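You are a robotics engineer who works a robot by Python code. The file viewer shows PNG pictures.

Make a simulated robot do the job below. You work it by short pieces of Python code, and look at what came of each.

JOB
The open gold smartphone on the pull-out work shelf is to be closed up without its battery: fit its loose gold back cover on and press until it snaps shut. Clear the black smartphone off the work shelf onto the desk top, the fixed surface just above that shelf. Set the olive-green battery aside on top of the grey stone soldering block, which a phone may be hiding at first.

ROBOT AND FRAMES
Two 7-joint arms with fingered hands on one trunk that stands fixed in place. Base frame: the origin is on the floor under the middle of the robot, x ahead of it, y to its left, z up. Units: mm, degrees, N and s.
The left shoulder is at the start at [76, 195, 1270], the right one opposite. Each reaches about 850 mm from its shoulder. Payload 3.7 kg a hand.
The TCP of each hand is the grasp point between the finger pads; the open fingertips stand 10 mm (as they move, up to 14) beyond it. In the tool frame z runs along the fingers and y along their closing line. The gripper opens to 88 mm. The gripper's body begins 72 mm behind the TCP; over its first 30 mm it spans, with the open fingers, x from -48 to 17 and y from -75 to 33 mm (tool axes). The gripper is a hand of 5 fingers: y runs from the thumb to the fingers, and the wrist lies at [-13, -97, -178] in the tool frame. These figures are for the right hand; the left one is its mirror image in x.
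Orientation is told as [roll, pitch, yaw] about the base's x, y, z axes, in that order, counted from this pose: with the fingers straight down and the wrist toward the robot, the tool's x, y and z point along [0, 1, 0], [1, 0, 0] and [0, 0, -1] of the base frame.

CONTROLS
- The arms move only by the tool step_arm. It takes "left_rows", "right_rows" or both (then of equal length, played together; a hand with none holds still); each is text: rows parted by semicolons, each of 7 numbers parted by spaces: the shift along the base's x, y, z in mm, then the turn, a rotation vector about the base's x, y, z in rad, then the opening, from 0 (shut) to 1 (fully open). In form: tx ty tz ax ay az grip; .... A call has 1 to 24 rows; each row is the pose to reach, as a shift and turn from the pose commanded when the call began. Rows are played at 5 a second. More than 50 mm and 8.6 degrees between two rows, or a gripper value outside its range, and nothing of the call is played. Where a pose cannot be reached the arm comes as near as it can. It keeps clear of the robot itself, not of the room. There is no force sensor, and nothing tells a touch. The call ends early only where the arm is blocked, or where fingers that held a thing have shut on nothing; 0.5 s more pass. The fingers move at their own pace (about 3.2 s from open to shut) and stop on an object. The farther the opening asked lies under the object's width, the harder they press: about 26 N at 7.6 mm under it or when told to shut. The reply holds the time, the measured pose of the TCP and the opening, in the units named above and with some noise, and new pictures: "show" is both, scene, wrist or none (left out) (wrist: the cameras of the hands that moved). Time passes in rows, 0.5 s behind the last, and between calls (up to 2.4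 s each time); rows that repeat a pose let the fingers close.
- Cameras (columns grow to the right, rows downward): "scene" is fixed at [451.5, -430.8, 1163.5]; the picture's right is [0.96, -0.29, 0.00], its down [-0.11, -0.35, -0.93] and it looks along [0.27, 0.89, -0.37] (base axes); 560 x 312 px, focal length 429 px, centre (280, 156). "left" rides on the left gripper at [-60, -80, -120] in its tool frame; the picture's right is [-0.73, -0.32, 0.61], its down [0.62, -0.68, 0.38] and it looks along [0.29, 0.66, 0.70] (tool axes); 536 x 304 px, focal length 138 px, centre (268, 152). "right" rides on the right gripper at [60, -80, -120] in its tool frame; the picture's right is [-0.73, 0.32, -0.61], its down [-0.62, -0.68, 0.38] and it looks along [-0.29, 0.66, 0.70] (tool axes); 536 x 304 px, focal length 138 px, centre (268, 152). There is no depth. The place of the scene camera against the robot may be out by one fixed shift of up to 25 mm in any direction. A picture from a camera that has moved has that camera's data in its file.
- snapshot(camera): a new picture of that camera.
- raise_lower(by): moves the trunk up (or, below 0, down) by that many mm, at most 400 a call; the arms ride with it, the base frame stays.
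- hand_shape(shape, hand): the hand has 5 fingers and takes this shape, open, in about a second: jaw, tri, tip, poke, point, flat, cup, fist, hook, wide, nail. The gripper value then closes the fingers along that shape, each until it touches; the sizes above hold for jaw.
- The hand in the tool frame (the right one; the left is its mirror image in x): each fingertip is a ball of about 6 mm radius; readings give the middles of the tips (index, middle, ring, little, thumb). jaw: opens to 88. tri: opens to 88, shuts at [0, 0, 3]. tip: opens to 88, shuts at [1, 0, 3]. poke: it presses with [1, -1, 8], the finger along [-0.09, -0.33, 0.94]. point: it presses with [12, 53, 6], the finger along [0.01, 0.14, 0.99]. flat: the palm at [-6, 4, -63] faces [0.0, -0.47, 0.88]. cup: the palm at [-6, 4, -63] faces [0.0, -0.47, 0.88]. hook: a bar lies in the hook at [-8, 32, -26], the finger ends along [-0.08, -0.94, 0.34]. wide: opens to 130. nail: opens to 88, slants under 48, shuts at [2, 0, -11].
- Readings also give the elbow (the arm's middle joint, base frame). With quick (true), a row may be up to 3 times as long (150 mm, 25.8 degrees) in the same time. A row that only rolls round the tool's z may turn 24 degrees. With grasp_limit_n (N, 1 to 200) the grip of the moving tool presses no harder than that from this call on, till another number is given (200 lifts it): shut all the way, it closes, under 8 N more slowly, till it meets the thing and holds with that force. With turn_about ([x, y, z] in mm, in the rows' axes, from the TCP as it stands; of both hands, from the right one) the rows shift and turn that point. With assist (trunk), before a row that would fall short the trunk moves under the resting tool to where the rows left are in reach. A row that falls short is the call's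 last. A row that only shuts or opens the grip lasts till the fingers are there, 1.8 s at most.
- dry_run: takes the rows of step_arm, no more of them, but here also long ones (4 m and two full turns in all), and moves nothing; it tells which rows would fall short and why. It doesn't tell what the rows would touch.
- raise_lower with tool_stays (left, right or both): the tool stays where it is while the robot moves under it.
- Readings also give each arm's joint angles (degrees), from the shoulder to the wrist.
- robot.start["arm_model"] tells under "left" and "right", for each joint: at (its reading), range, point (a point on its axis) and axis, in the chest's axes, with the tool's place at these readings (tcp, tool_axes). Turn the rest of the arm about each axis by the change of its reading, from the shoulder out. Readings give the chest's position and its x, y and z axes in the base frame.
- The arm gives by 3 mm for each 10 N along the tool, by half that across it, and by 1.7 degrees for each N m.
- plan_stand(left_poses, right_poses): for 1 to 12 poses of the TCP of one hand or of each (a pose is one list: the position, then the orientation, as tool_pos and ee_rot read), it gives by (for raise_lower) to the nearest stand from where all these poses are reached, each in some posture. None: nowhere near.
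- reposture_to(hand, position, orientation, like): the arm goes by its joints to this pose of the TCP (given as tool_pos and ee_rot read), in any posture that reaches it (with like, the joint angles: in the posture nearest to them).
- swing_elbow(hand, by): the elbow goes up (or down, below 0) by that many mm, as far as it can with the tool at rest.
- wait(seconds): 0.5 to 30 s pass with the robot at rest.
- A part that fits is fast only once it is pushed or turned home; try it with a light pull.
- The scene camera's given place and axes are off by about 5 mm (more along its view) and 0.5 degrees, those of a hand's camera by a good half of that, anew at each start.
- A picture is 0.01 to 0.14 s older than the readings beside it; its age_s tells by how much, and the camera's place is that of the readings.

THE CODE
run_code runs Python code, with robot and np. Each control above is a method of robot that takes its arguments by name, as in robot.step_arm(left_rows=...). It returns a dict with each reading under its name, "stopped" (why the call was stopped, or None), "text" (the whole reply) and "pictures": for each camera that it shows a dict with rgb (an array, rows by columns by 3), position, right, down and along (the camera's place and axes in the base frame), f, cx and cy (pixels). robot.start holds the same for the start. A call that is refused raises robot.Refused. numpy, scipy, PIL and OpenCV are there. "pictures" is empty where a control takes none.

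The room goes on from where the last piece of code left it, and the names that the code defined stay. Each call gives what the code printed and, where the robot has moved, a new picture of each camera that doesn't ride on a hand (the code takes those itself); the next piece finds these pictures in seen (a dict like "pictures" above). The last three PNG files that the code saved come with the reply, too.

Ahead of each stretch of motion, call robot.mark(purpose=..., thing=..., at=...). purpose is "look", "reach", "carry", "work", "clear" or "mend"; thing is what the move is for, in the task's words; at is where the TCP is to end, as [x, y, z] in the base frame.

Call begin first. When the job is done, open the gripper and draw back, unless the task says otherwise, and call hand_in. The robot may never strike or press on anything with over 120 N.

Request:
begin()

```text
The code runs in /workdir/runs/start0.
time_s: 0.0
left_tool_pos: [334.4, 496.0, 947.0]
left_ee_rot: [0.0, 0.0, 0.0]
left_width: 87.8
left_shape: jaw
left_fingertips: [[-4.8, 48.9, 1.4], [8.2, 49.8, 2.6], [22.0, 50.0, -0.6], [36.5, 48.9, -15.8], [0.0, -50.1, 0.5]]
left_joint angles: [2.6, 14.8, 58.1, 118.1, 41.0, -101.8, -38.1]
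left_elbow: [79.1, 303.7, 952.0]
right_tool_pos: [549.0, 88.1, 998.8]
right_ee_rot: [0.0, 0.0, 0.1]
right_width: 87.6
right_shape: jaw
right_fingertips: [[4.1, 48.9, 2.3], [-8.5, 50.3, 3.3], [-23.0, 49.5, 0.4], [-35.8, 48.1, -16.2], [0.0, -50.6, 0.8]]
right_joint angles: [69.3, 9.6, -76.6, 96.3, -151.1, 93.4, -103.3]
right_elbow: [378.9, -220.7, 1131.6]
trunk travel left (down, up): [-288.0, 128.0]
chest position: [56.5, 0.8, 1271.8]
chest axes: [[0.9963, 0.0004, -0.0862], [-0.0004, 1.0, 0.0], [0.0862, 0.0, 0.9963]]
at 0 s; pictures: scene
```

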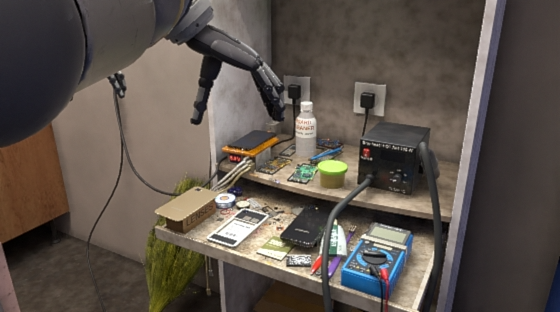

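```python
from PIL import Image
import cv2
print(robot.start.keys())
print(robot.start['arm_model'])
def save(p,name,scale=2,box=None):
    im=Image.fromarray(np.asarray(p['rgb']).astype(np.uint8))
    if box: im=im.crop(box)
    im=im.resize((int(im.width*scale),int(im.height*scale)),Image.LANCZOS)
    im.save(name)
S={}
for c in ['scene','left','right']:
    r=robot.snapshot(camera=c)
    p=r['pictures'][c]; S[c]=p
    print(c,{k:v for k,v in p.items() if k!='rgb'})
    save(p,c+'.png',3)
```

```text
dict_keys(['stopped', 'text', 'time_s', 'left_tool_pos', 'left_ee_rot', 'left_width', 'left_shape', 'left_fingertips', 'left_joint angles', 'left_elbow', 'right_tool_pos', 'right_ee_rot', 'right_width', 'right_shape', 'right_fingertips', 'right_joint angles', 'right_elbow', 'trunk travel left (down, up)', 'chest position', 'chest axes', 'pictures', 'arm_model'])
{'left': {'at': [2.62, 14.81, 58.14, 118.09, 41.03, -101.83, -38.1], 'range': [[-66.0, 170.0], [-23.0, 147.0], [-147.0, 147.0], [2.0, 144.0], [-164.0, 164.0], [-115.0, 115.0], [-172.0, 172.0]], 'point': [[20.0, 125.0, 0.0], [20.0, 195.0, 0.0], [24.4, 220.5, -96.4], [50.2, 304.7, -314.2], [101.6, 382.4, -270.7], [192.6, 508.6, -131.3], [229.3, 508.6, -172.2]], 'axis': [[0.0, -1.0, 0.0], [0.999, 0.0, 0.0458], [-0.0442, -0.2556, 0.9658], [0.8546, -0.5104, -0.0959], [-0.4356, -0.604, -0.6674], [0.4592, -0.7868, 0.4124], [-0.6684, -0.0003, 0.7438]], 'slides': [False, False, False, False, False, False, False], 'tcp': [304.4, 496.1, -300.1], 'tool_axes': [[-0.0003, 1.0, 0.0001], [0.9963, 0.0003, 0.0862], [0.0862, 0.0001, -0.9963]]}, 'right': {'at': [69.31, 9.62, -76.58, 96.33, -151.15, 93.37, -103.28], 'range': [[-66.0, 170.0], [-23.0, 147.0], [-147.0, 147.0], [2.0, 144.0], [-164.0, 164.0], [-115.0, 115.0], [-172.0, 172.0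]], 'point': [[20.0, -125.0, 0.0], [20.0, -195.0, 0.0], [112.1, -211.7, -34.8], [334.0, -221.9, -111.2], [375.1, -128.2, -101.6], [402.5, 74.8, -60.5], [439.2, 74.8, -101.4]], 'axis': [[0.0, -1.0, 0.0], [-0.3534, 0.0, -0.9355], [0.9223, -0.1672, -0.3484], [0.3074, -0.2287, 0.9237], [0.131, 0.9716, 0.197], [-0.7241, 0.2295, -0.6504], [0.6683, 0.0003, -0.7439]], 'slides': [False, False, False, False, False, False, False], 'tcp': [514.3, 87.5, -229.3], 'tool_axes': [[-0.0004, 1.0, 0.0], [0.9963, 0.0004, 0.086], [0.086, 0.0001, -0.9963]]}}
scene {'position': array([ 451.5, -430.8, 1163.5]), 'right': array([ 0.9581, -0.2866,  0.    ]), 'down': array([-0.1051, -0.3515, -0.9303]), 'along': array([ 0.2666,  0.8912, -0.3669]), 'f': 428.6, 'cx': 280.0, 'cy': 156.0, 'age_s': 0.017}
left {'position': array([ 253.1,  436.6, 1067. ]), 'right': array([-0.3236, -0.7258, -0.6072]), 'down': array([-0.6812,  0.6241, -0.3829]), 'along': array([ 0.6567,  0.2897, -0.6963]), 'f': 138.1, 'cx': 268.0, 'cy': 152.0, 'age_s': 0.023}
right {'position': array([ 469.5,  147.7, 1118.9]), 'right': array([ 0.3233, -0.7254,  0.6077]), 'down': array([-0.6812, -0.6241, -0.3826]), 'along': array([ 0.6568, -0.2903, -0.696 ]), 'f': 138.1, 'cx': 268.0, 'cy': 152.0, 'age_s': 0.03}
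at 0 s; pictures: scene.png, left.png, right.png
```

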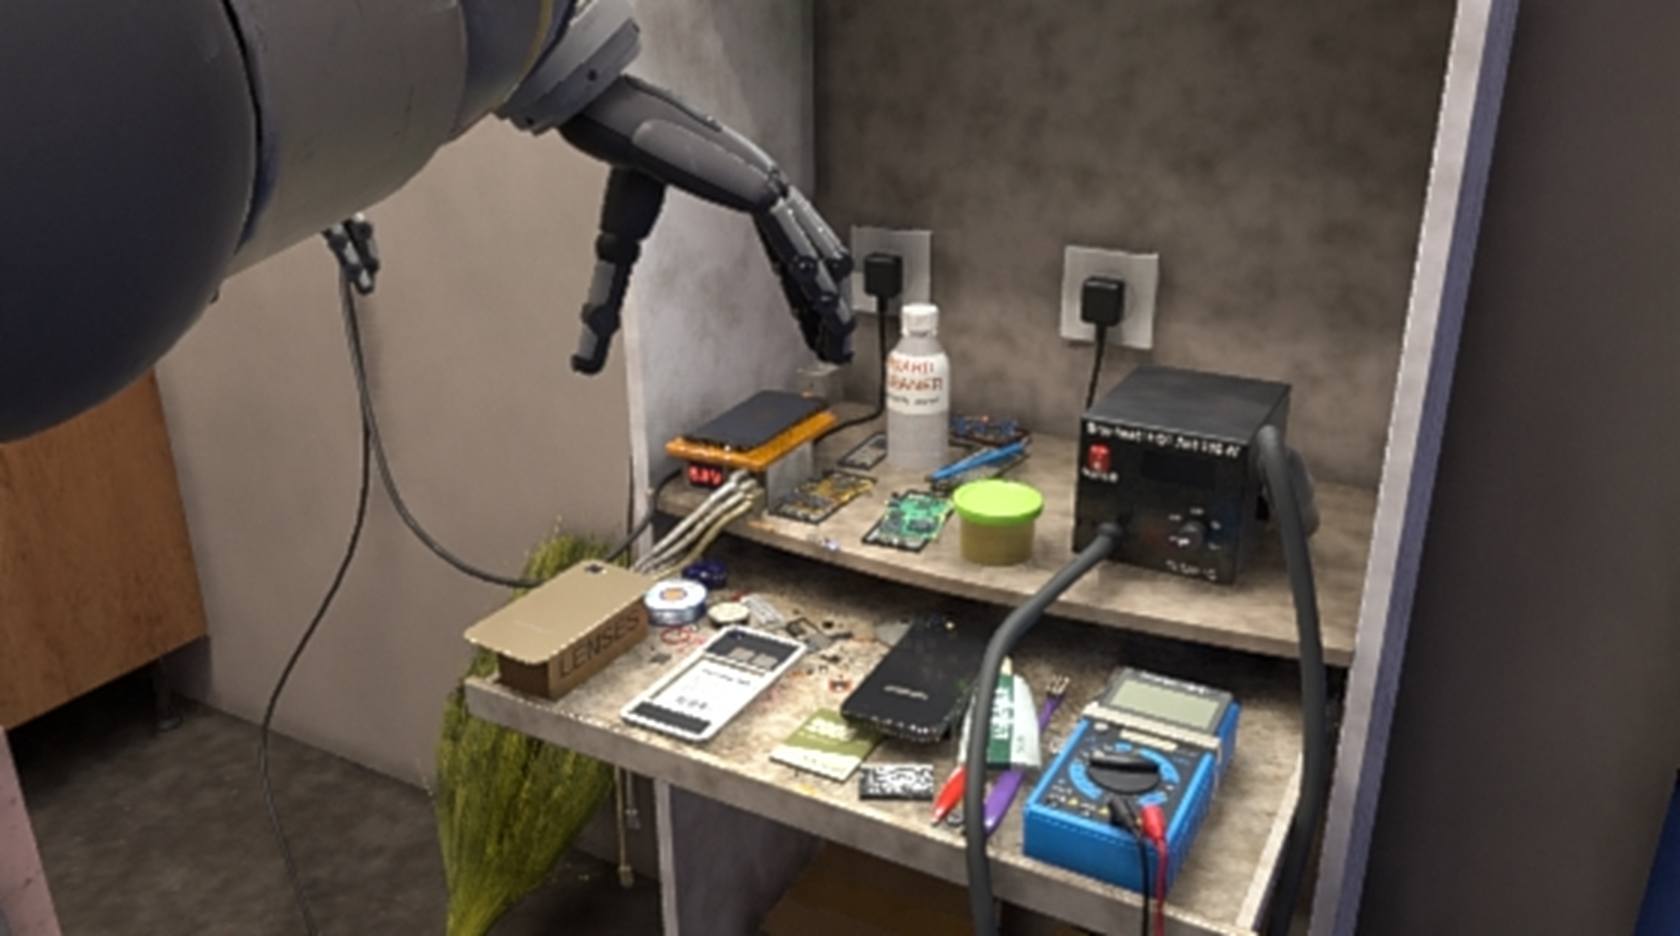

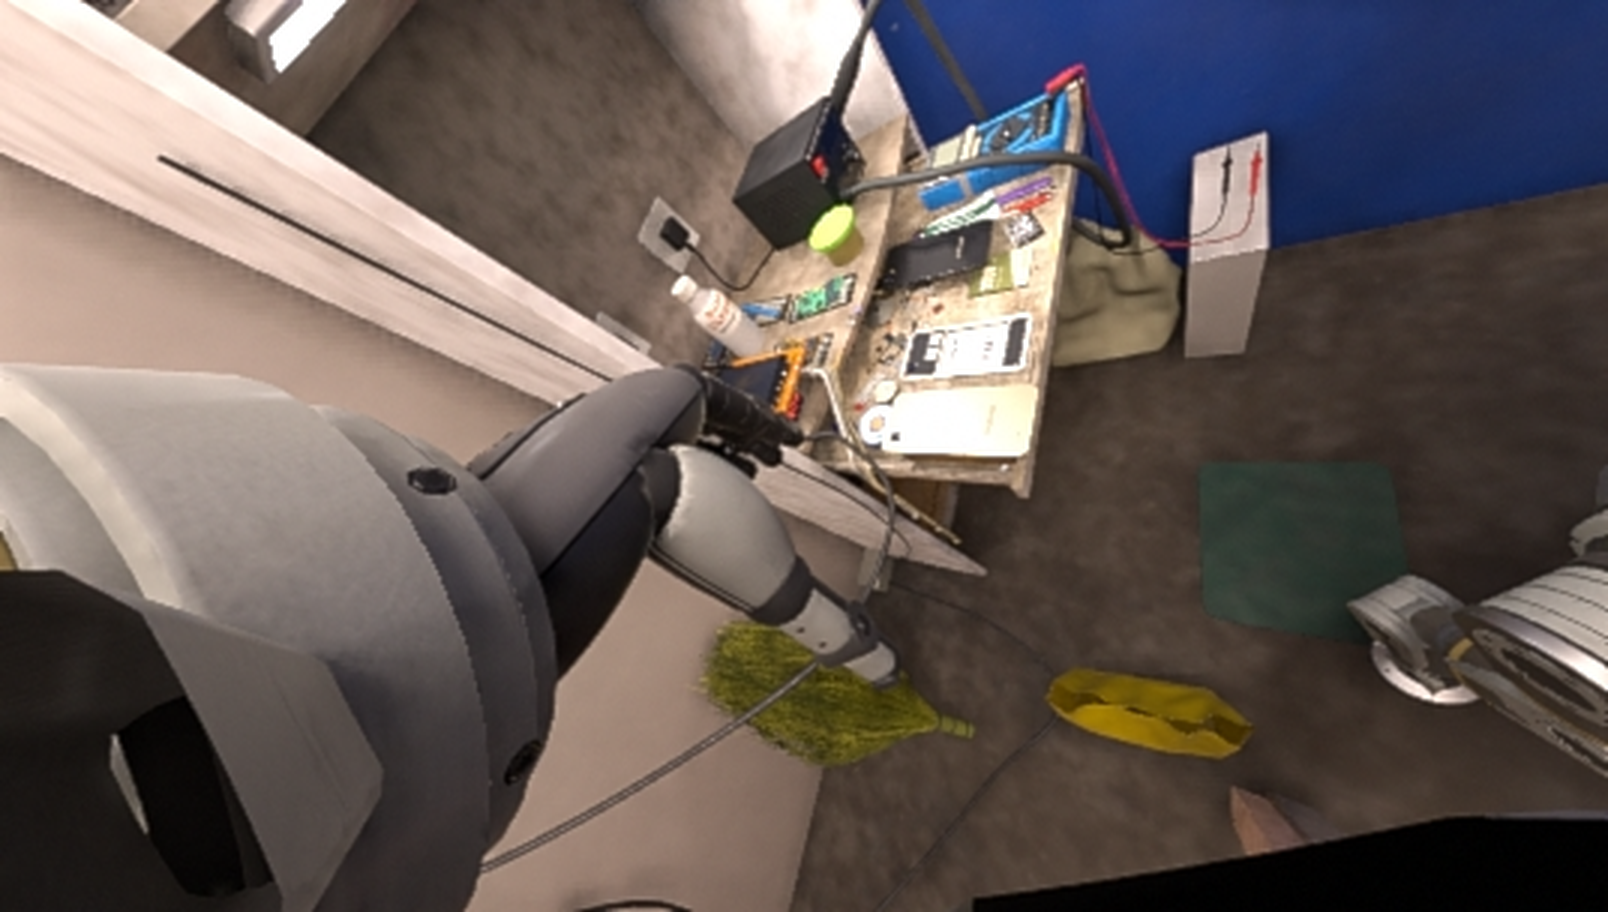

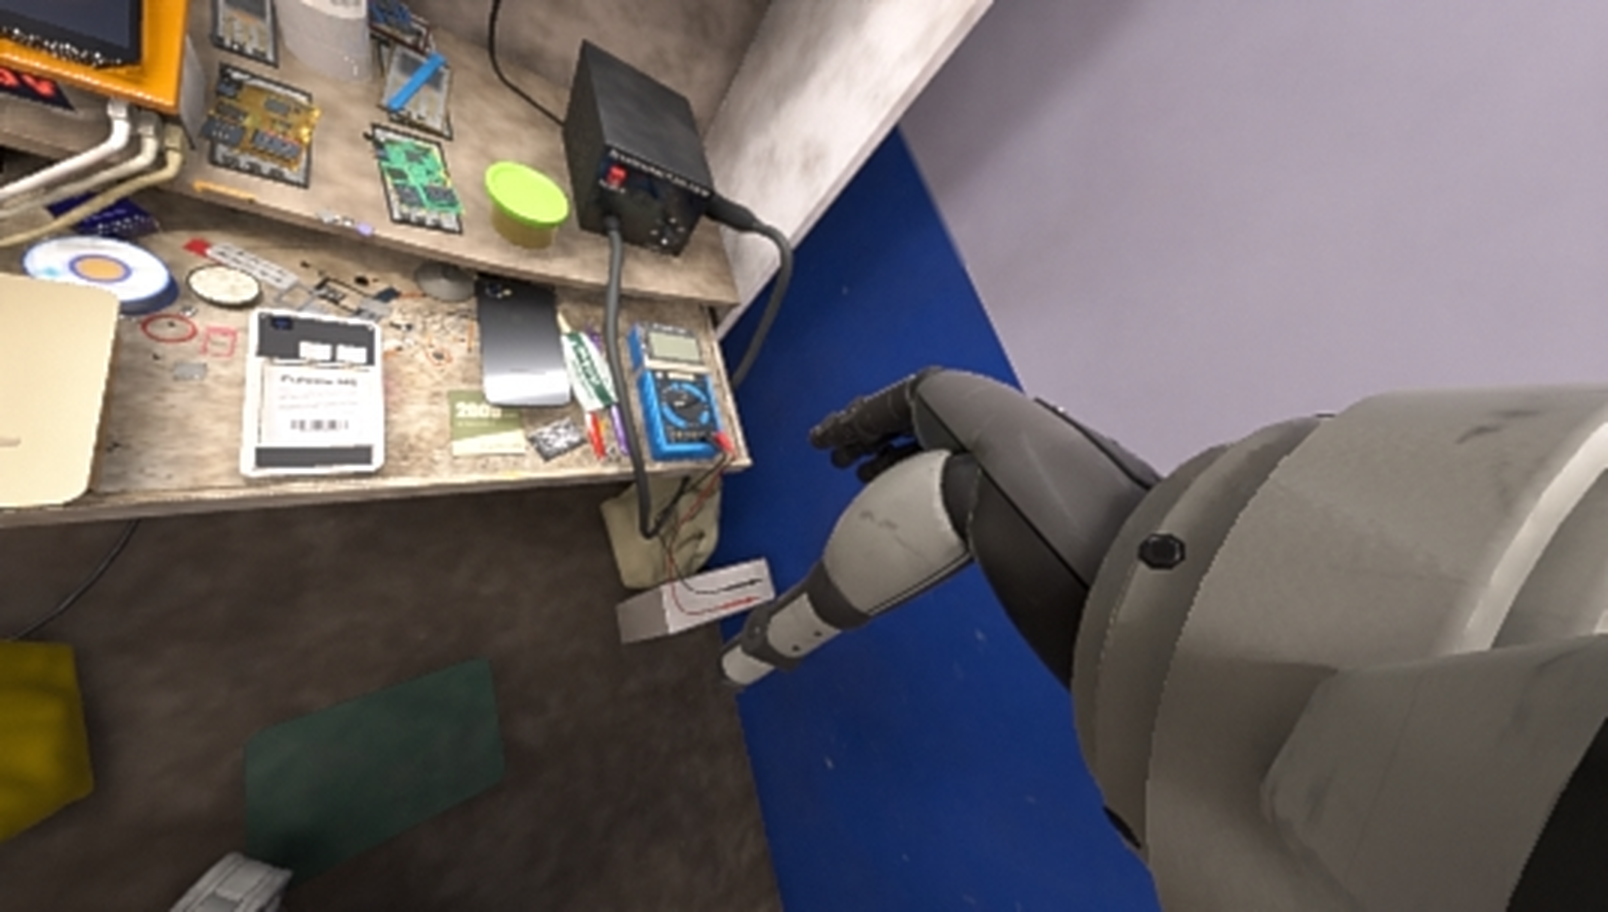

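```python
def snap(c,n=6):
    ps=[robot.snapshot(camera=c)['pictures'][c] for i in range(n)]
    p=dict(ps[-1])
    p['rgb']=np.mean([np.asarray(q['rgb']).astype(float) for q in ps],0)
    for k in ['position','right','down','along']:
        p[k]=np.mean([q[k] for q in ps],0)
    return p
for c in ['scene','left','right']:
    S[c]=snap(c,8)
from PIL import ImageDraw
def zoom(p,name,box,scale=8,grid=10,pts=None):
    im=Image.fromarray(np.clip(np.asarray(p['rgb']),0,255).astype(np.uint8)).crop(box)
    im=im.resize((im.width*scale,im.height*scale),Image.BICUBIC)
    d=ImageDraw.Draw(im)
    for x in range((box[0]//grid+1)*grid,box[2],grid):
        X=(x-box[0])*scale
        d.line([(X,0),(X,8)],fill=(255,0,0)); d.text((X+2,8),str(x),fill=(255,255,0))
    for y in range((box[1]//grid+1)*grid,box[3],grid):
        Y=(y-box[1])*scale
        d.line([(0,Y),(8,Y)],fill=(255,0,0)); d.text((10,Y-4),str(y),fill=(255,255,0))
    for x in range((box[0]//grid+1)*grid,box[2],grid):
        for y in range((box[1]//grid+1)*grid,box[3],grid):
            X=(x-box[0])*scale;Y=(y-box[1])*scale
            d.point([(X,Y),(X+1,Y),(X,Y+1),(X+1,Y+1)],fill=(255,0,255))
    if pts is not None:
        for q in pts:
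            X=(q[0]-box[0])*scale;Y=(q[1]-box[1])*scale
            d.ellipse([X-3,Y-3,X+3,Y+3],outline=(0,255,0))
    im.save(name)
zoom(S['scene'],'a.png',(145,170,345,290),8)
zoom(S['right'],'b.png',(0,70,220,185),7)
zoom(S['left'],'c.png',(250,50,370,170),10)
```

```text
at 0 s; pictures: a.png, b.png, c.png
```

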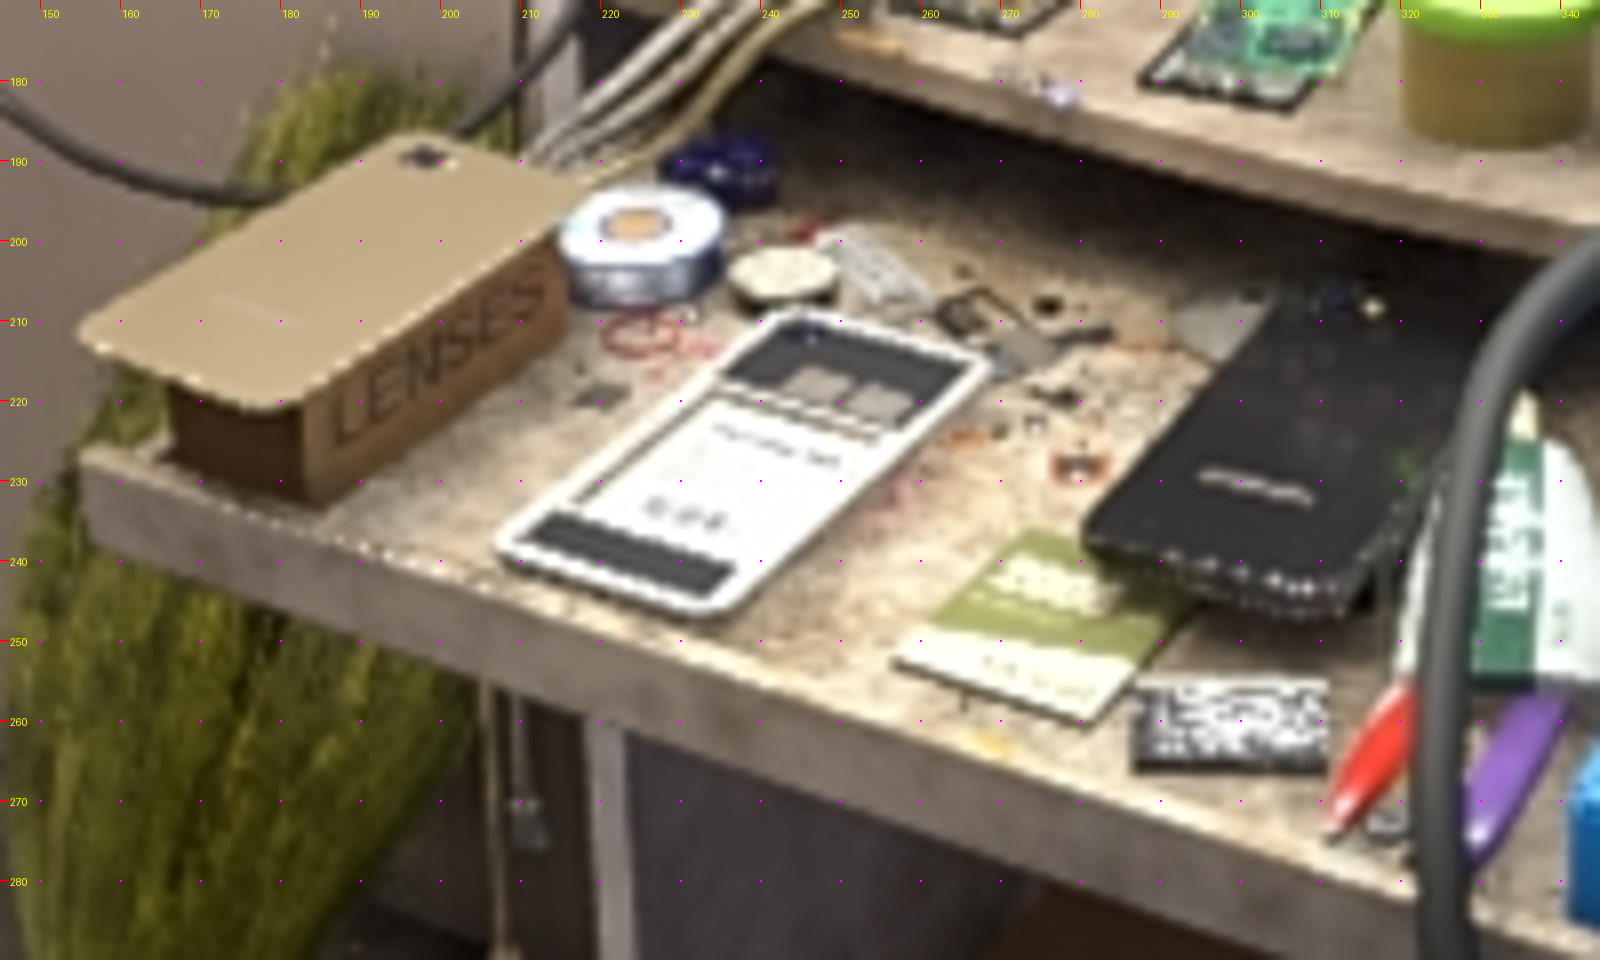

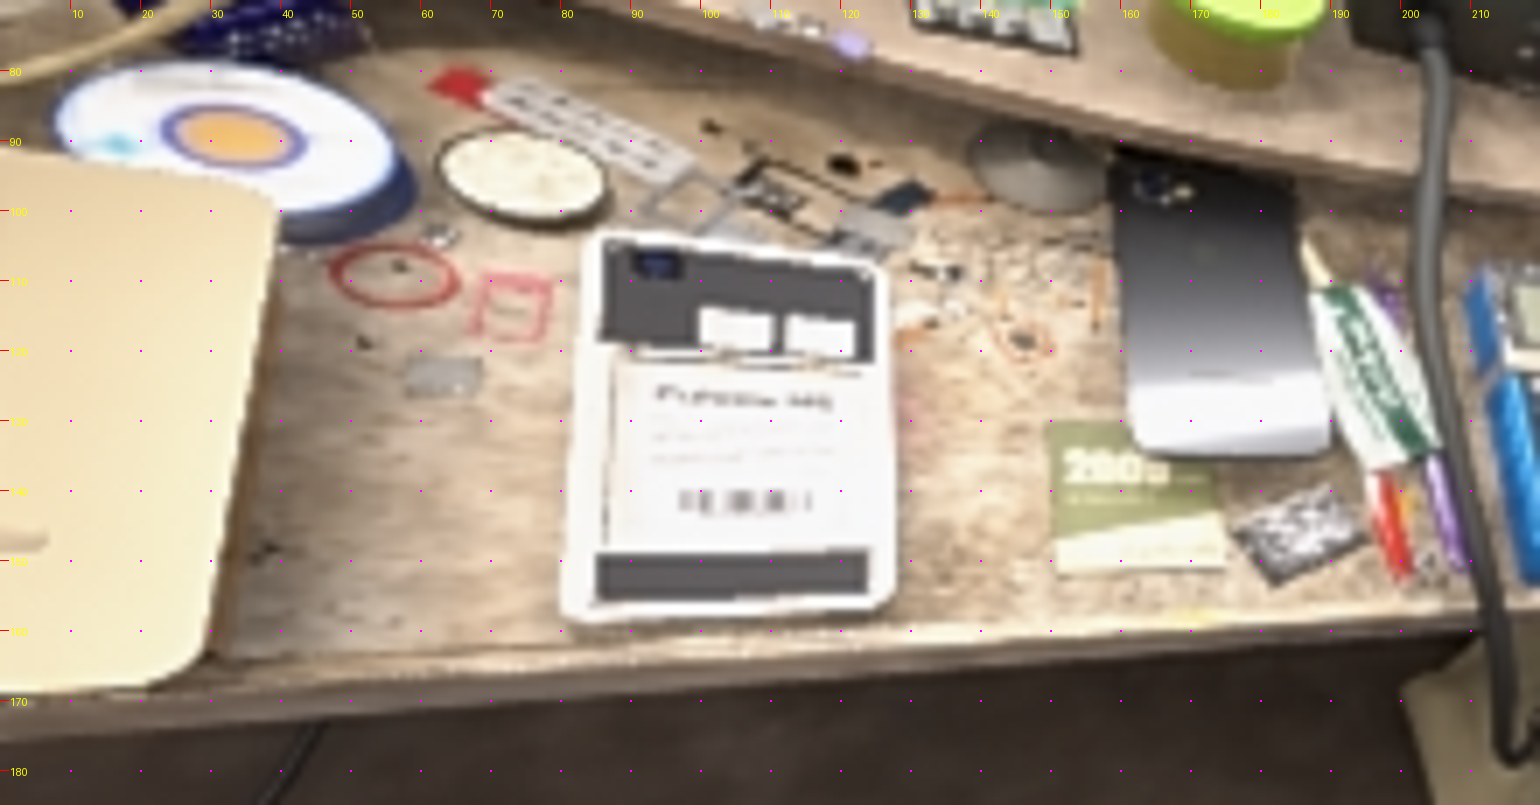

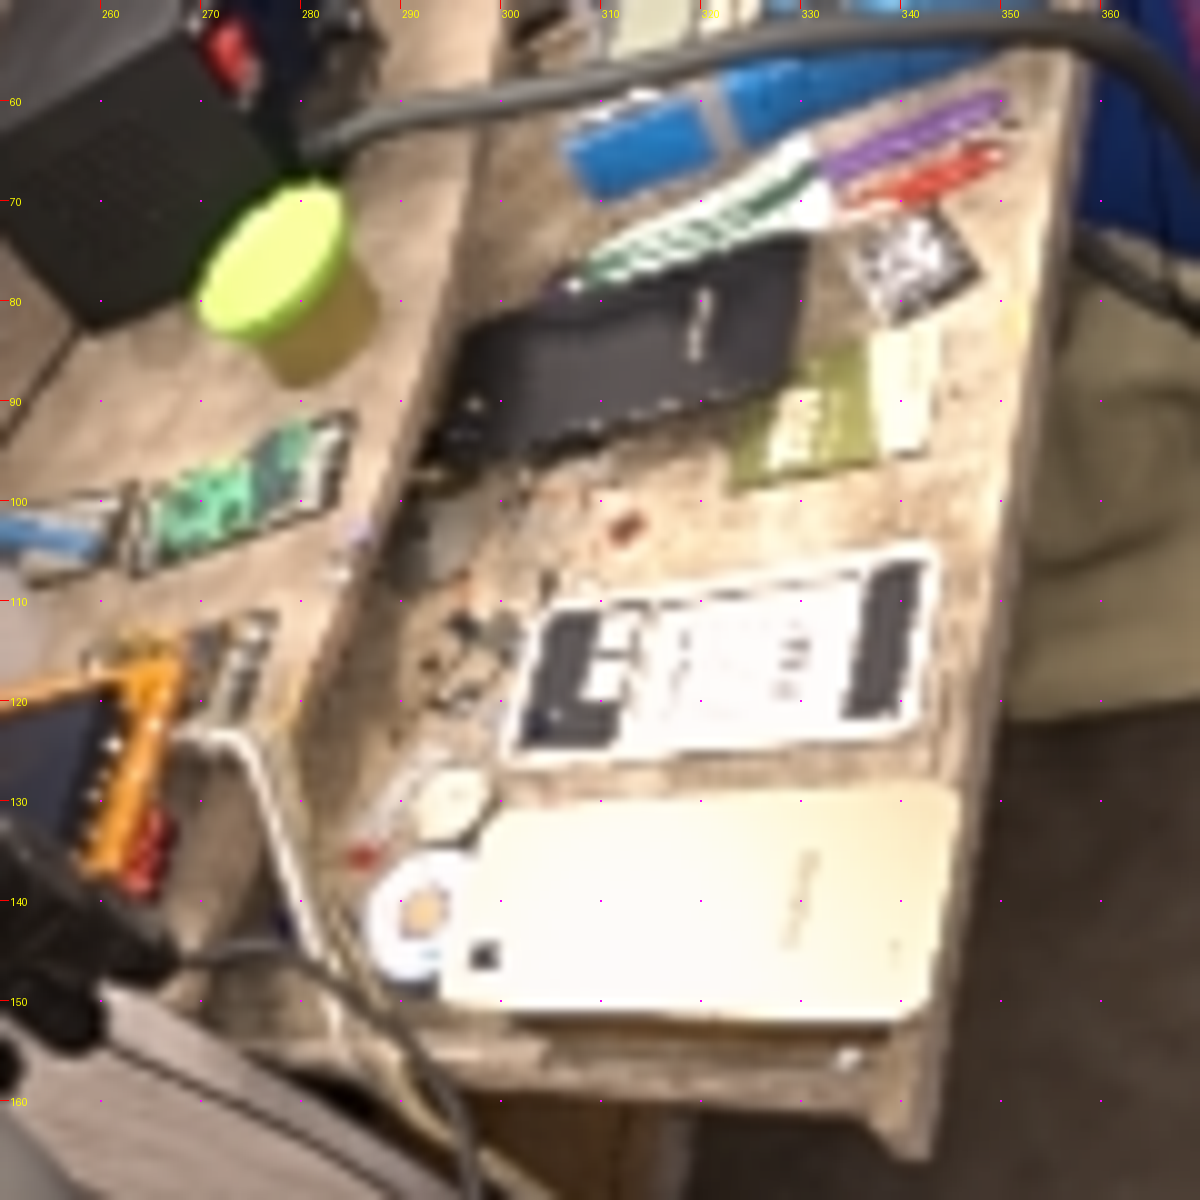

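```python
from scipy.spatial.transform import Rotation as Rot
from scipy.optimize import least_squares
np.set_printoptions(precision=2,suppress=True,linewidth=150)
def ray(p,uv):
    d=p['along']+p['right']*(uv[0]-p['cx'])/p['f']+p['down']*(uv[1]-p['cy'])/p['f']
    return np.array(p['position'],float),d/np.linalg.norm(d)
def proj(p,X):
    v=np.asarray(X,float)-p['position']; z=v@p['along']
    return np.stack([p['cx']+p['f']*(v@p['right'])/z,p['cy']+p['f']*(v@p['down'])/z],-1)
def onz(p,uv,z):
    o,d=ray(p,uv); return o+d*(z-o[2])/d[2]
def tri(obs):
    A=np.zeros((3,3));b=np.zeros(3)
    for p,uv in obs:
        o,d=ray(p,uv);M=np.eye(3)-np.outer(d,d);A+=M;b+=M@o
    X=np.linalg.solve(A,b)
    return X,[np.round(proj(p,X)-uv,1).tolist() for p,uv in obs]
F={
'sNL':[(209.4,237.3),(85.1,156.0),(340.3,121.7)],
'sNR':[(233.8,244.8),(124,154.9),(342.5,106)],
'sFR':[(237.5,240.8),(124.1,148.3),(336.8,106.6)],
'sFL':[(214.1,233.8),(85.1,148.9),(334.2,121.9)],
'tFL':[(243.8,209.5),(86.1,104.1),(301.7,124.8)],
'tFR':[(266,215),(125.1,108),(304.8,111.2)],
'bNL':[(256.6,252.1),(151.1,151.6),(342.5,95.2)],
'bNR':[(281,260.3),(175.1,151),(344,83)],
'bFL':[(273.8,236.3),(149.3,130.3),(322.8,99.3)],
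'roll':[(224.4,198),(33.3,89.6),(292.4,141.2)],
'disc':[(243,204),(74.6,94.8),(294.8,130.3)],
'flash':[(316.5,208.3),(169,97.3),(292.5,97.6)],
'lil':[(277.5,181.6),(121.6,76.4),(285.7,103.7)],
}
for k,v in F.items():
    o=list(zip([S['scene'],S['right'],S['left']],v))
    print(k,*tri(o),tri(o[:2])[0],tri(o[1:])[0])
zoom(S['scene'],'a.png',(205,90,405,210),8)
zoom(S['right'],'b.png',(30,0,250,115),7)
```

```text
sNL [527.82 340.67 677.06] [[-1.0, 2.5], [-2.8, 0.2], [-1.5, -1.5]] [529.34 334.21 686.64] [529.63 340.42 667.2 ]
sNR [569.89 300.14 676.09] [[-1.6, 2.7], [-1.4, -0.4], [-1.2, -1.4]] [570.53 294.73 685.  ] [571.14 299.33 667.28]
sFR [581.18 311.6  677.22] [[-0.9, 2.3], [-1.7, -0.2], [-1.0, -1.3]] [581.44 306.18 685.64] [583.45 311.   668.53]
sFL [539.66 352.29 677.37] [[-0.8, 2.1], [-2.2, 0.0], [-1.1, -1.2]] [540.6  346.44 685.62] [541.29 352.24 669.29]
tFL [619.16 432.23 680.13] [[-1.3, 2.2], [-0.7, -0.1], [-1.2, -1.0]] [619.44 427.01 687.46] [619.69 432.75 674.24]
tFR [663.16 390.31 680.44] [[-0.4, 2.5], [-2.0, -0.1], [-1.1, -1.3]] [661.78 382.22 691.09] [668.12 391.1  669.93]
bNL [610.62 270.7  670.21] [[-1.1, 2.7], [-1.4, -0.1], [-1.2, -1.4]] [610.93 266.3  678.67] [613.43 269.41 660.44]
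bNR [650.19 233.43 668.1 ] [[-1.0, 2.8], [-1.2, -0.4], [-0.8, -1.4]] [649.43 228.93 676.7 ] [654.29 231.43 657.49]
bFL [657.93 316.84 669.55] [[-1.6, 2.8], [-0.7, -0.4], [-1.2, -1.2]] [657.72 312.42 677.53] [659.49 316.35 661.62]
roll [584.75 493.21 683.63] [[-1.2, 2.6], [-2.4, -0.9], [-1.1, -1.3]] [584.32 480.97 695.86] [586.37 495.05 674.82]
disc [623.88 463.4  676.86] [[-1.2, 2.5], [-1.4, -0.7], [-1.1, -1.1]] [623.09 454.14 687.19] [625.39 464.57 669.04]
flash [782.03 377.68 678.08] [[0.4, 5.3], [-4.5, -3.5], [0.3, -2.6]] [766.21 349.4  706.49] [807.83 380.45 646.08]
lil [699.07 425.27 740.92] [[-1.1, 3.2], [-1.5, -1.1], [-1.2, -1.4]] [695.99 415.02 752.05] [702.58 426.29 732.06]
at 0 s; pictures: a.png, b.png
```

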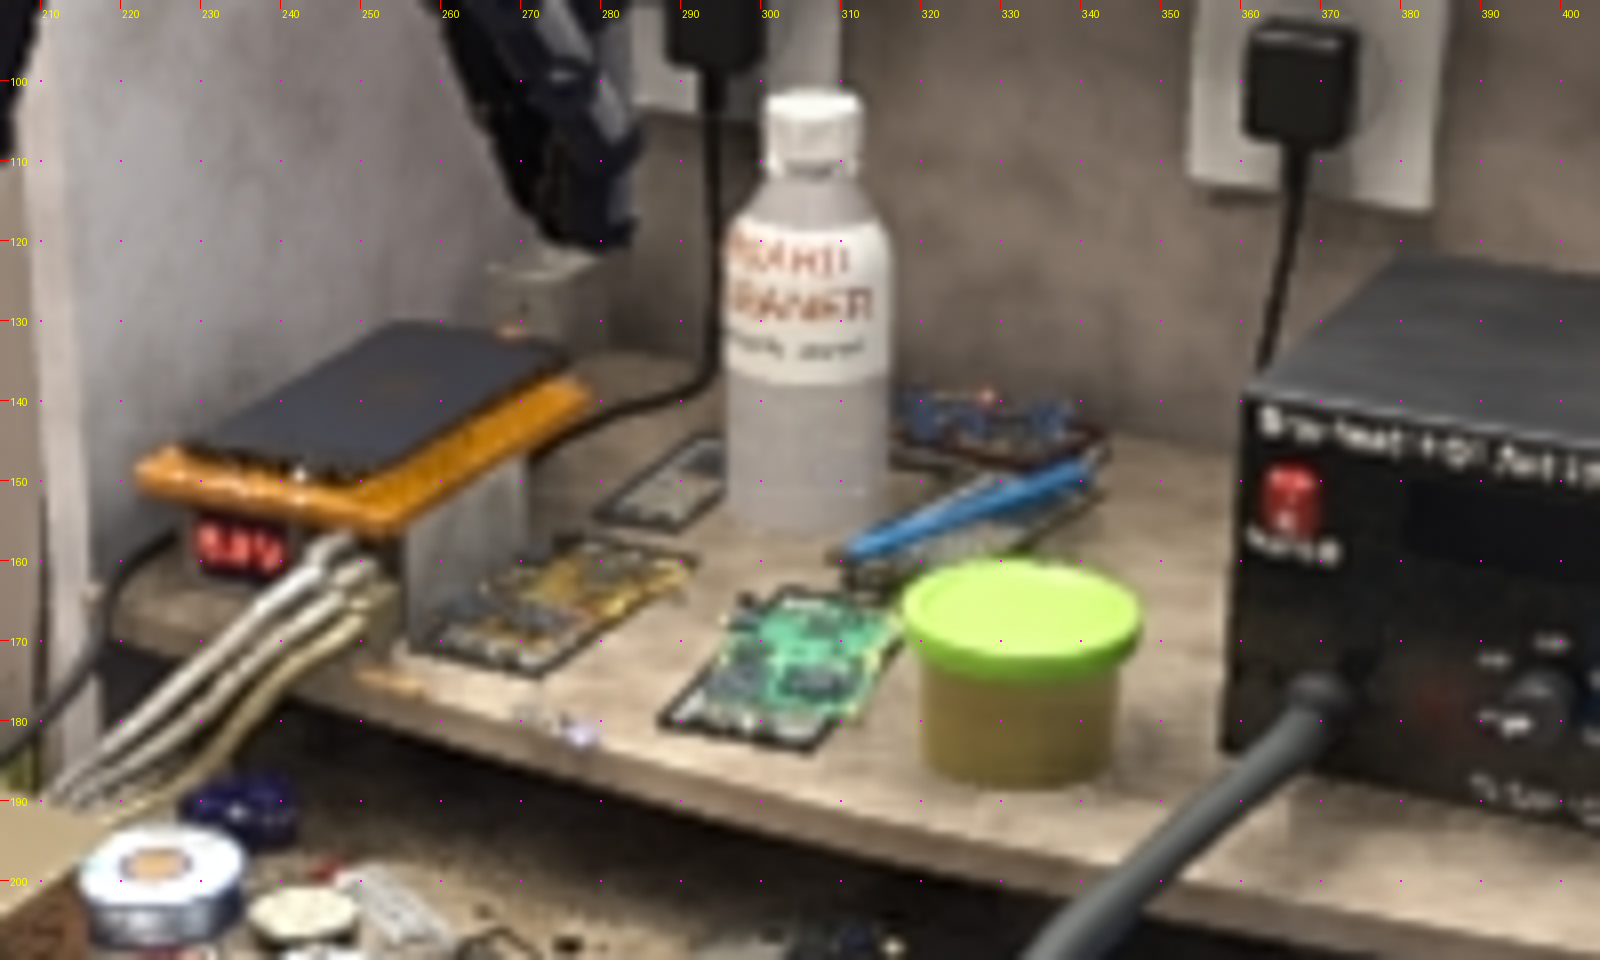

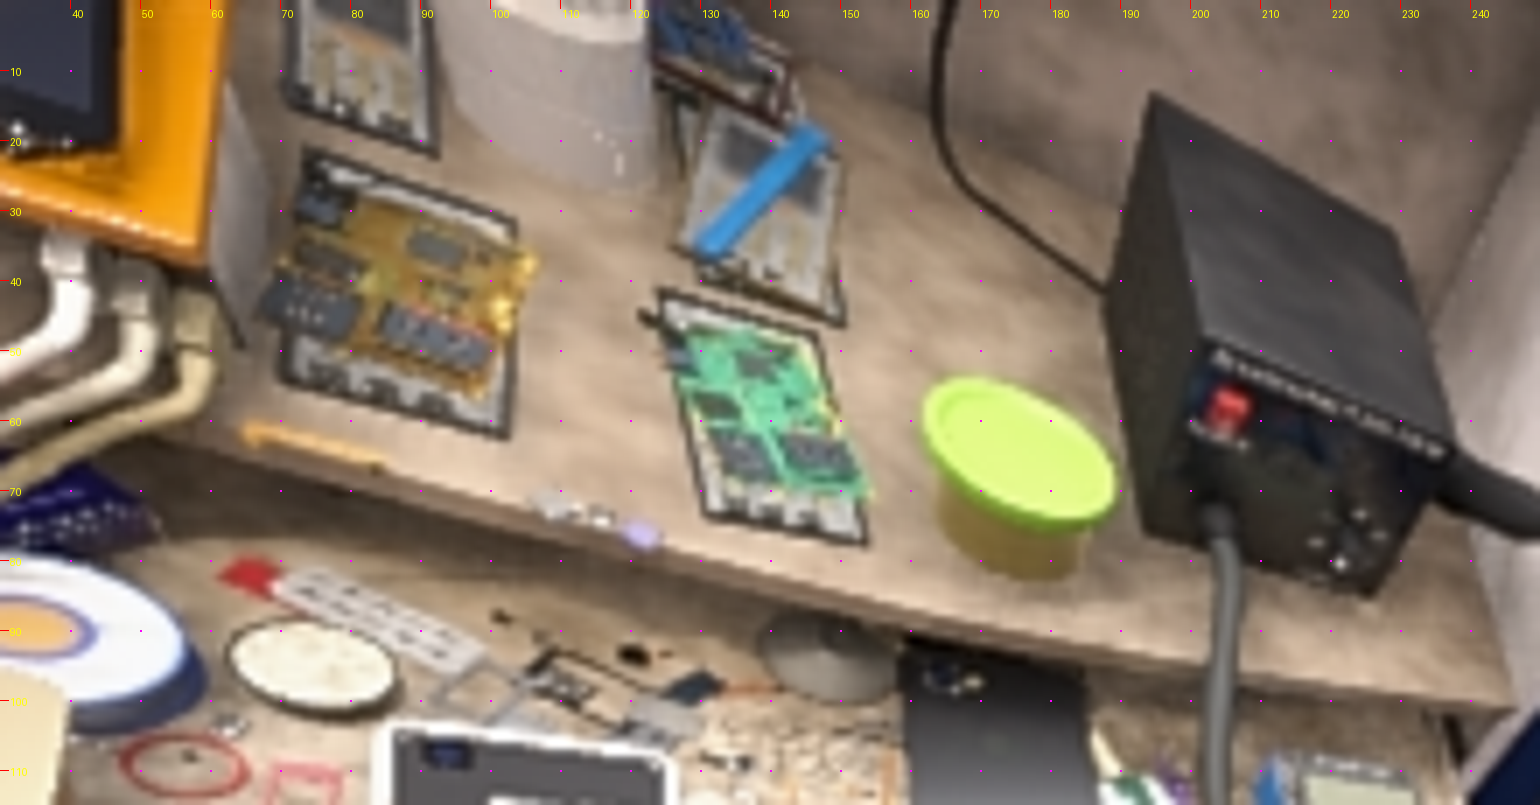

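```python
R0=np.array([[0,1,0],[1,0,0],[0,0,-1.]]).T
def Rt(rpy): return Rot.from_euler('xyz',rpy,degrees=True).as_matrix()@R0
def rpy_of(R): return Rot.from_matrix(R@R0.T).as_euler('xyz',degrees=True)
def tips(r,h): return np.array(r[h+'_tool_pos'])+np.array(r[h+'_fingertips'])@Rt(r[h+'_ee_rot']).T
st=robot.start
pr=proj(S['scene'],tips(st,'right'));pl=proj(S['scene'],tips(st,'left'))
print(pr,pl)
zoom(S['scene'],'a.png',(60,55,300,135),7,pts=list(pr)+list(pl))
zoom(S['right'],'b.png',(220,110,350,240),7,pts=proj(S['right'],tips(st,'right')))
zoom(S['left'],'c.png',(200,110,330,240),7,pts=proj(S['left'],tips(st,'left')))
```

```text
[[272.69 122.79]
 [276.39 126.18]
 [278.99 127.36]
 [280.88 117.55]
 [196.97 129.33]] [[120.1  100.6 ]
 [120.92  99.66]
 [121.1   96.64]
 [119.89  88.13]
 [ 68.03 103.07]]
at 0 s; pictures: a.png, b.png, c.png
```

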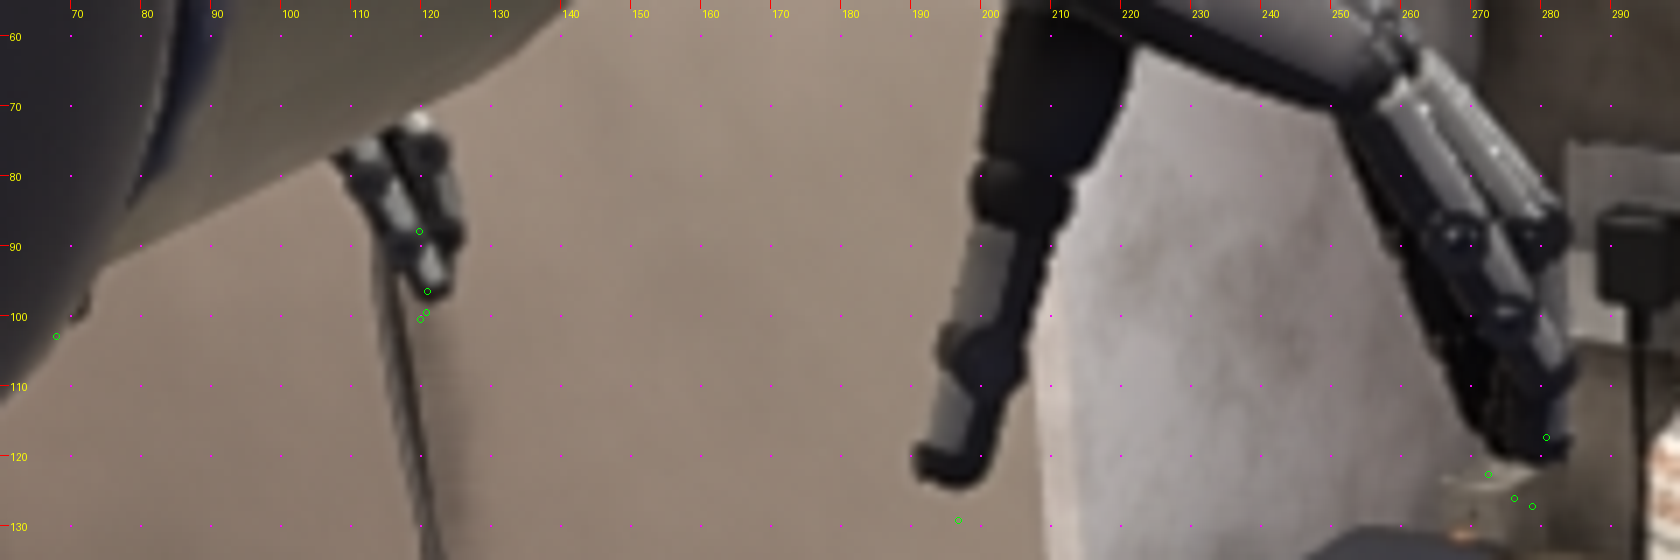

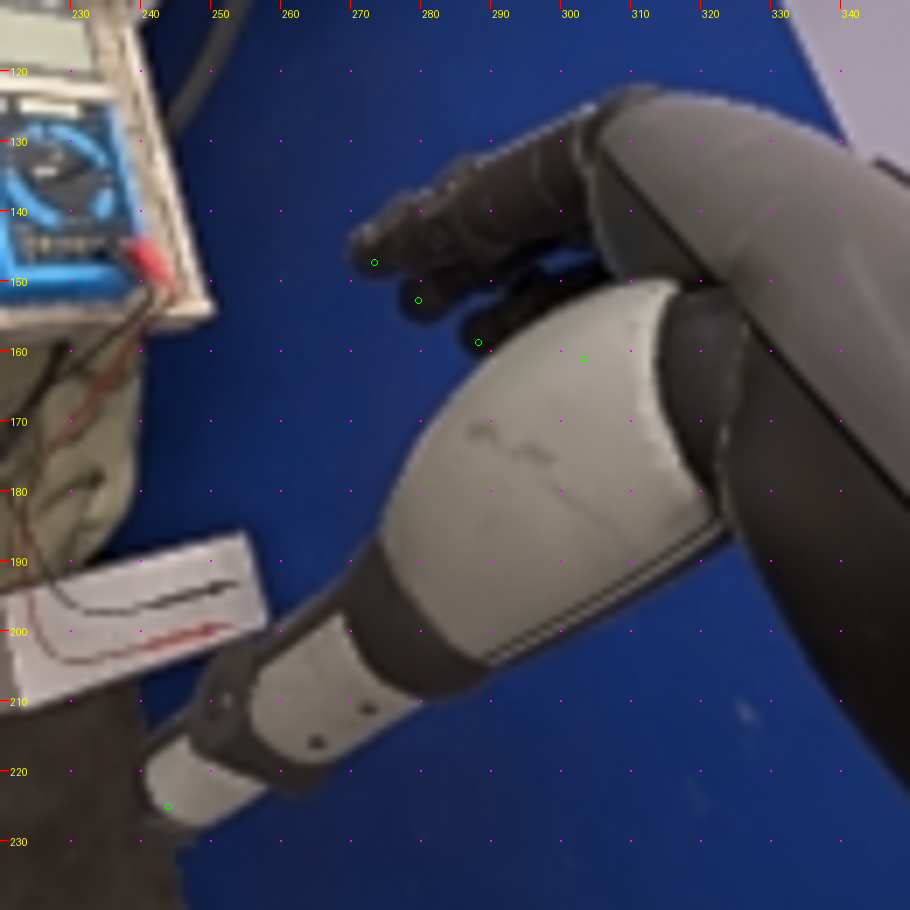

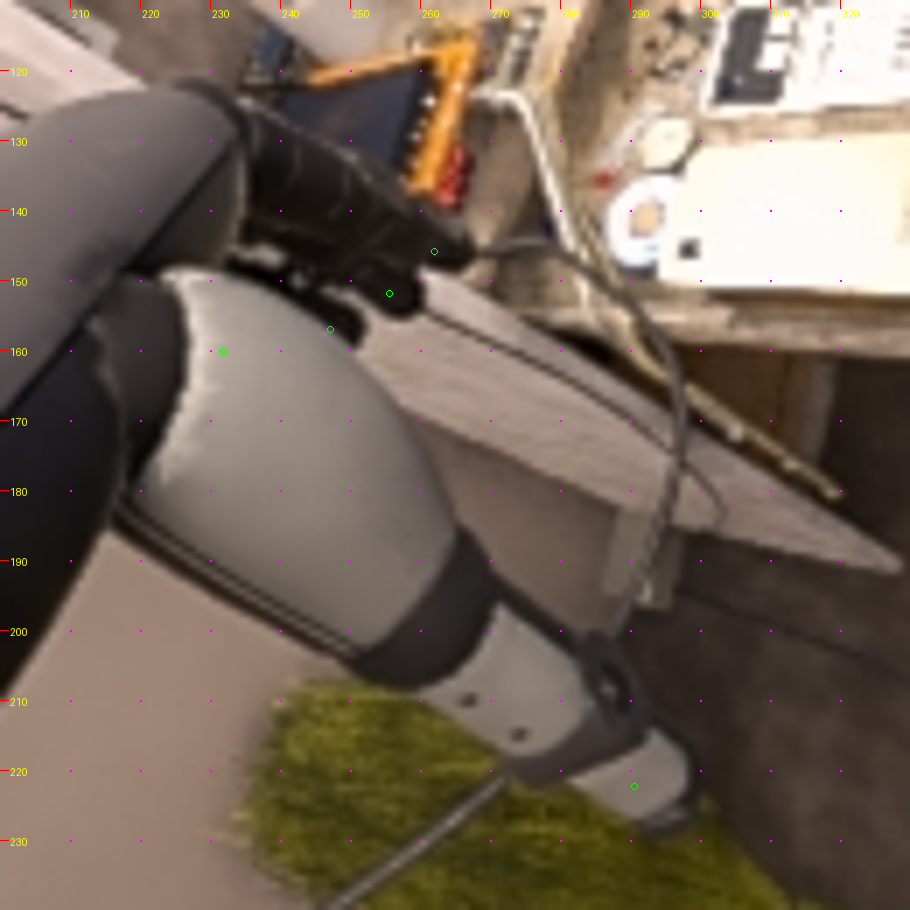

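```python
P={'s0':S['scene'],'r0':S['right'],'l0':S['left']}
OBS={}
for k,v in F.items():
    if k=='flash': continue
    OBS[k]=dict(zip(['s0','r0','l0'],v))
OBS['gNL']={'s0':(287.2,180.3),'r0':(130.3,73.7),'l0':(283.9,99.4)}
OBS['gNR']={'s0':(306.5,183.7),'r0':(154.2,77.8),'l0':(285.5,91.2)}
OBS['gFL']={'s0':(302,163.3),'r0':(123.7,41.2),'l0':(263.2,107.6)}
OBS['yNR']={'s0':(272.4,174.4),'r0':(103,62.7),'l0':(277.6,111.2)}
OBS['lid']={'s0':(332.7,166),'r0':(175.7,63.6),'l0':(277,75.5)}
OBS['red']={'s0':(366.3,152.5),'r0':(205.6,58.3),'l0':(273,55.2)}
OBS['stTL']={'s0':(360.3,138.7),'r0':(202.2,47.7)}
OBS['stFL']={'s0':(379.7,121.7),'r0':(194.5,13)}
KNOWN=[('s0',tips(st,'right')[4],(196.3,119.7),1.0),('s0',tips(st,'right')[2],(279.3,116.9),1.3),('s0',tips(st,'left')[1],(121.6,94.6),1.),('s0',tips(st,'left')[4],(70,98),1.3)]
CAL={'s':np.zeros(6),'r':np.zeros(6),'l':np.zeros(6)}
def cor(p,c):
    A=np.stack([p['right'],p['down'],p['along']],1)
    u,_,vt=np.linalg.svd(A);A=u@vt
    q=dict(p);q['position']=p['position']+A@c[:3]
    A=A@Rot.from_rotvec(np.radians(c[3:])).as_matrix()
    q['right'],q['down'],q['along']=A.T
    return q
def C(k): return cor(P[k],CAL[k[0]])
PT={}
def ba(verbose=True):
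    names=[k for k in OBS if len(OBS[k])>1]
    X0=[tri([(C(c),uv) for c,uv in OBS[k].items()])[0] for k in names]
    x0=np.concatenate([CAL['s'],CAL['r'],CAL['l']]+X0)
    sig=np.array([12,12,14,.4,.4,.4]+[2.5,2.5,3,.25,.25,.25]*2)
    def f(x):
        cal={'s':x[:6],'r':x[6:12],'l':x[12:18]}
        cs={k:cor(P[k],cal[k[0]]) for k in P}
        r=[x[:18]/sig]
        for i,k in enumerate(names):
            for c,uv in OBS[k].items(): r.append((proj(cs[c],x[18+3*i:21+3*i])-uv)/0.4)
        for c,X,uv,s in KNOWN: r.append((proj(cs[c],X)-uv)/s)
        return np.concatenate(r)
    o=least_squares(f,x0,loss='soft_l1');x=o.x
    CAL['s'],CAL['r'],CAL['l']=x[:6],x[6:12],x[12:18]
    sd=np.sqrt(np.diag(np.linalg.inv(o.jac.T@o.jac)))
    print(CAL,sd[:18])
    for i,k in enumerate(names):
        PT[k]=x[18+3*i:21+3*i]
        if verbose: print(k,PT[k],sd[18+3*i:21+3*i],{c:np.round(proj(C(c),PT[k])-uv,1).tolist() for c,uv in OBS[k].items()})
ba()
```

```text
{'s': array([ 3.58, 12.8 ,  3.87,  0.08, -0.39,  0.07]), 'r': array([-0.33,  1.68, -1.44, -0.09, -0.05, -0.07]), 'l': array([-1.39, -0.43, -0.76,  0.08, -0.06,  0.02])} [2.45 2.53 5.44 0.23 0.23 0.22 2.1  2.18 1.8  0.22 0.21 0.19 2.41 2.27 2.14 0.23 0.22 0.2 ]
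sNL [527.63 339.91 670.95] [1.81 2.68 3.15] {'s0': [0.2, 0.1], 'r0': [-0.2, 0.3], 'l0': [-0.3, -0.2]}
sNR [569.61 299.31 670.26] [2.02 2.57 3.19] {'s0': [-0.5, 0.1], 'r0': [0.2, -0.3], 'l0': [-0.1, -0.0]}
sFR [580.89 310.68 671.12] [2.  2.6 3.2] {'s0': [0.2, -0.1], 'r0': [-0.1, 0.1], 'l0': [0.2, 0.1]}
sFL [539.18 352.03 670.88] [1.86 2.72 3.27] {'s0': [0.2, -0.3], 'r0': [0.0, 0.2], 'l0': [0.1, 0.3]}
tFL [618.78 433.96 673.6 ] [2.46 3.46 3.9 ] {'s0': [-0.2, -0.4], 'r0': [0.3, 0.2], 'l0': [-0.3, 0.6]}
tFR [663.17 389.95 674.87] [3.05 3.1  3.54] {'s0': [0.9, -0.1], 'r0': [-0.7, 0.4], 'l0': [-0.0, -0.2]}
bNL [610.51 269.39 664.66] [2.08 2.56 3.27] {'s0': [0.1, 0.1], 'r0': [-0.2, 0.1], 'l0': [-0.1, -0.2]}
bNR [649.82 232.   662.76] [2.29 2.65 3.37] {'s0': [0.2, 0.0], 'r0': [-0.5, -0.2], 'l0': [0.4, -0.1]}
bFL [657.9  316.27 664.09] [2.5  2.75 3.45] {'s0': [-0.3, 0.1], 'r0': [0.3, -0.2], 'l0': [-0.1, 0.0]}
roll [584.09 493.95 678.  ] [2.24 3.53 3.52] {'s0': [-0.1, 0.1], 'r0': [0.0, -0.1], 'l0': [0.0, -0.0]}
disc [623.27 464.12 671.19] [2.46 3.39 3.61] {'s0': [-0.2, -0.1], 'r0': [0.1, -0.1], 'l0': [0.0, 0.2]}
lil [698.46 424.61 736.57] [2.8  3.2  3.25] {'s0': [0.1, 0.2], 'r0': [-0.2, -0.2], 'l0': [0.1, -0.3]}
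gNL [719.54 421.59 739.3 ] [3.08 3.32 3.28] {'s0': [-0.4, -0.1], 'r0': [0.7, -0.0], 'l0': [-0.1, 0.5]}
gNR [757.63 394.51 737.13] [3.17 3.06 3.22] {'s0': [-0.1, 0.1], 'r0': [0.0, -0.1], 'l0': [-0.1, -0.1]}
gFL [785.33 504.58 740.2 ] [3.76 3.93 3.64] {'s0': [0.1, 0.1], 'r0': [-0.2, 0.0], 'l0': [-0.1, -0.3]}
yNR [697.32 465.3  737.52] [2.86 3.4  3.25] {'s0': [0.0, 0.2], 'r0': [-0.1, -0.2], 'l0': [0.1, -0.2]}
lid [813.62 381.06 779.68] [3.6  3.15 3.07] {'s0': [-0.2, -0.1], 'r0': [0.4, 0.1], 'l0': [-0.2, 0.3]}
red [873.08 340.18 820.47] [3.99 2.98 2.87] {'s0': [0.1, -0.2], 'r0': [-0.2, 0.1], 'l0': [0.2, 0.0]}
stTL [862.03 351.59 848.35] [3.94 3.24 2.84] {'s0': [-0.1, 0.2], 'r0': [0.2, -0.2]}
stFL [965.21 455.71 847.44] [5.37 4.08 3.36] {'s0': [0.0, -0.1], 'r0': [-0.0, 0.1]}
at 0 s; pictures: none, as the robot has not moved
```

```python
TH=np.radians(45.)
U=np.array([np.sin(TH),-np.cos(TH),0]);V=np.array([np.cos(TH),np.sin(TH),0]);Z=np.array([0,0,1.])
D=np.stack([U,V,Z],1)
def B(u,v,z): return U*u+V*v+Z*z
def toD(X): return np.asarray(X)@D
def ortho(p,z,ur,vr,s=2.5,name=None,grid=20,pts=None,polys=None):
    us=np.arange(ur[0],ur[1],1/s)+.5/s;vs=np.arange(vr[1],vr[0],-1/s)-.5/s
    uu,vv=np.meshgrid(us,vs)
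    X=uu[...,None]*U+vv[...,None]*V+z*Z
    px=proj(p,X)-0.5
    img=cv2.remap(np.asarray(p['rgb']).astype(np.float32),px[...,0].astype(np.float32),px[...,1].astype(np.float32),cv2.INTER_CUBIC)
    if name is None: return img
    im=Image.fromarray(np.clip(img,0,255).astype(np.uint8));d=ImageDraw.Draw(im)
    T=lambda u,v:((u-ur[0])*s,(vr[1]-v)*s)
    gu=range(int(np.ceil(ur[0]/grid))*grid,int(ur[1]),grid);gv=range(int(np.ceil(vr[0]/grid))*grid,int(vr[1]),grid)
    for u in gu: d.text((T(u,0)[0]-6,2),str(u),fill=(255,255,0))
    for v in gv: d.text((2,T(0,v)[1]-5),str(v),fill=(255,255,0))
    for u in gu:
        for v in gv:
            x,y=T(u,v);d.rectangle([x-1,y-1,x,y],fill=(255,0,255))
    for q in (pts if pts is not None else []):
        x,y=T(q[0],q[1]);d.ellipse([x-3,y-3,x+3,y+3],outline=(0,255,0))
    for pl in (polys or []):
        d.line([T(q[0],q[1]) for q in list(pl)+[pl[0]]],fill=(0,255,0))
    im.save(name)
for k in PT: print(k,toD(PT[k]))
ortho(C('s0'),671,(-40,560),(560,920),2.6,'a.png')
ortho(C('r0'),671,(-40,560),(560,920),2.6,'b.png')
ortho(C('r0'),736,(-40,560),(740,1120),2.6,'c.png')
```

```text
sNL [132.74 613.44 670.95]
sNR [191.13 614.42 670.26]
sFR [191.06 630.44 671.12]
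sFL [132.34 630.18 670.88]
tFL [130.68 744.4  673.6 ]
tFR [193.19 744.67 674.87]
bNL [241.21 622.18 664.66]
bNR [295.44 623.55 662.76]
bFL [241.57 688.84 664.09]
roll [ 63.74 762.29 678.  ]
disc [112.53 768.9  671.19]
lil [193.64 794.13 736.57]
gNL [210.69 806.9  739.3 ]
gNR [256.77 814.69 737.13]
gFL [198.53 912.1  740.2 ]
yNR [164.06 822.1  737.52]
lid [305.86 844.77 779.68]
red [376.82 857.9  820.47]
stTL [360.94 858.16 848.35]
stFL [ 360.27 1004.74  847.44]
at 0 s; pictures: a.png, b.png, c.png
```

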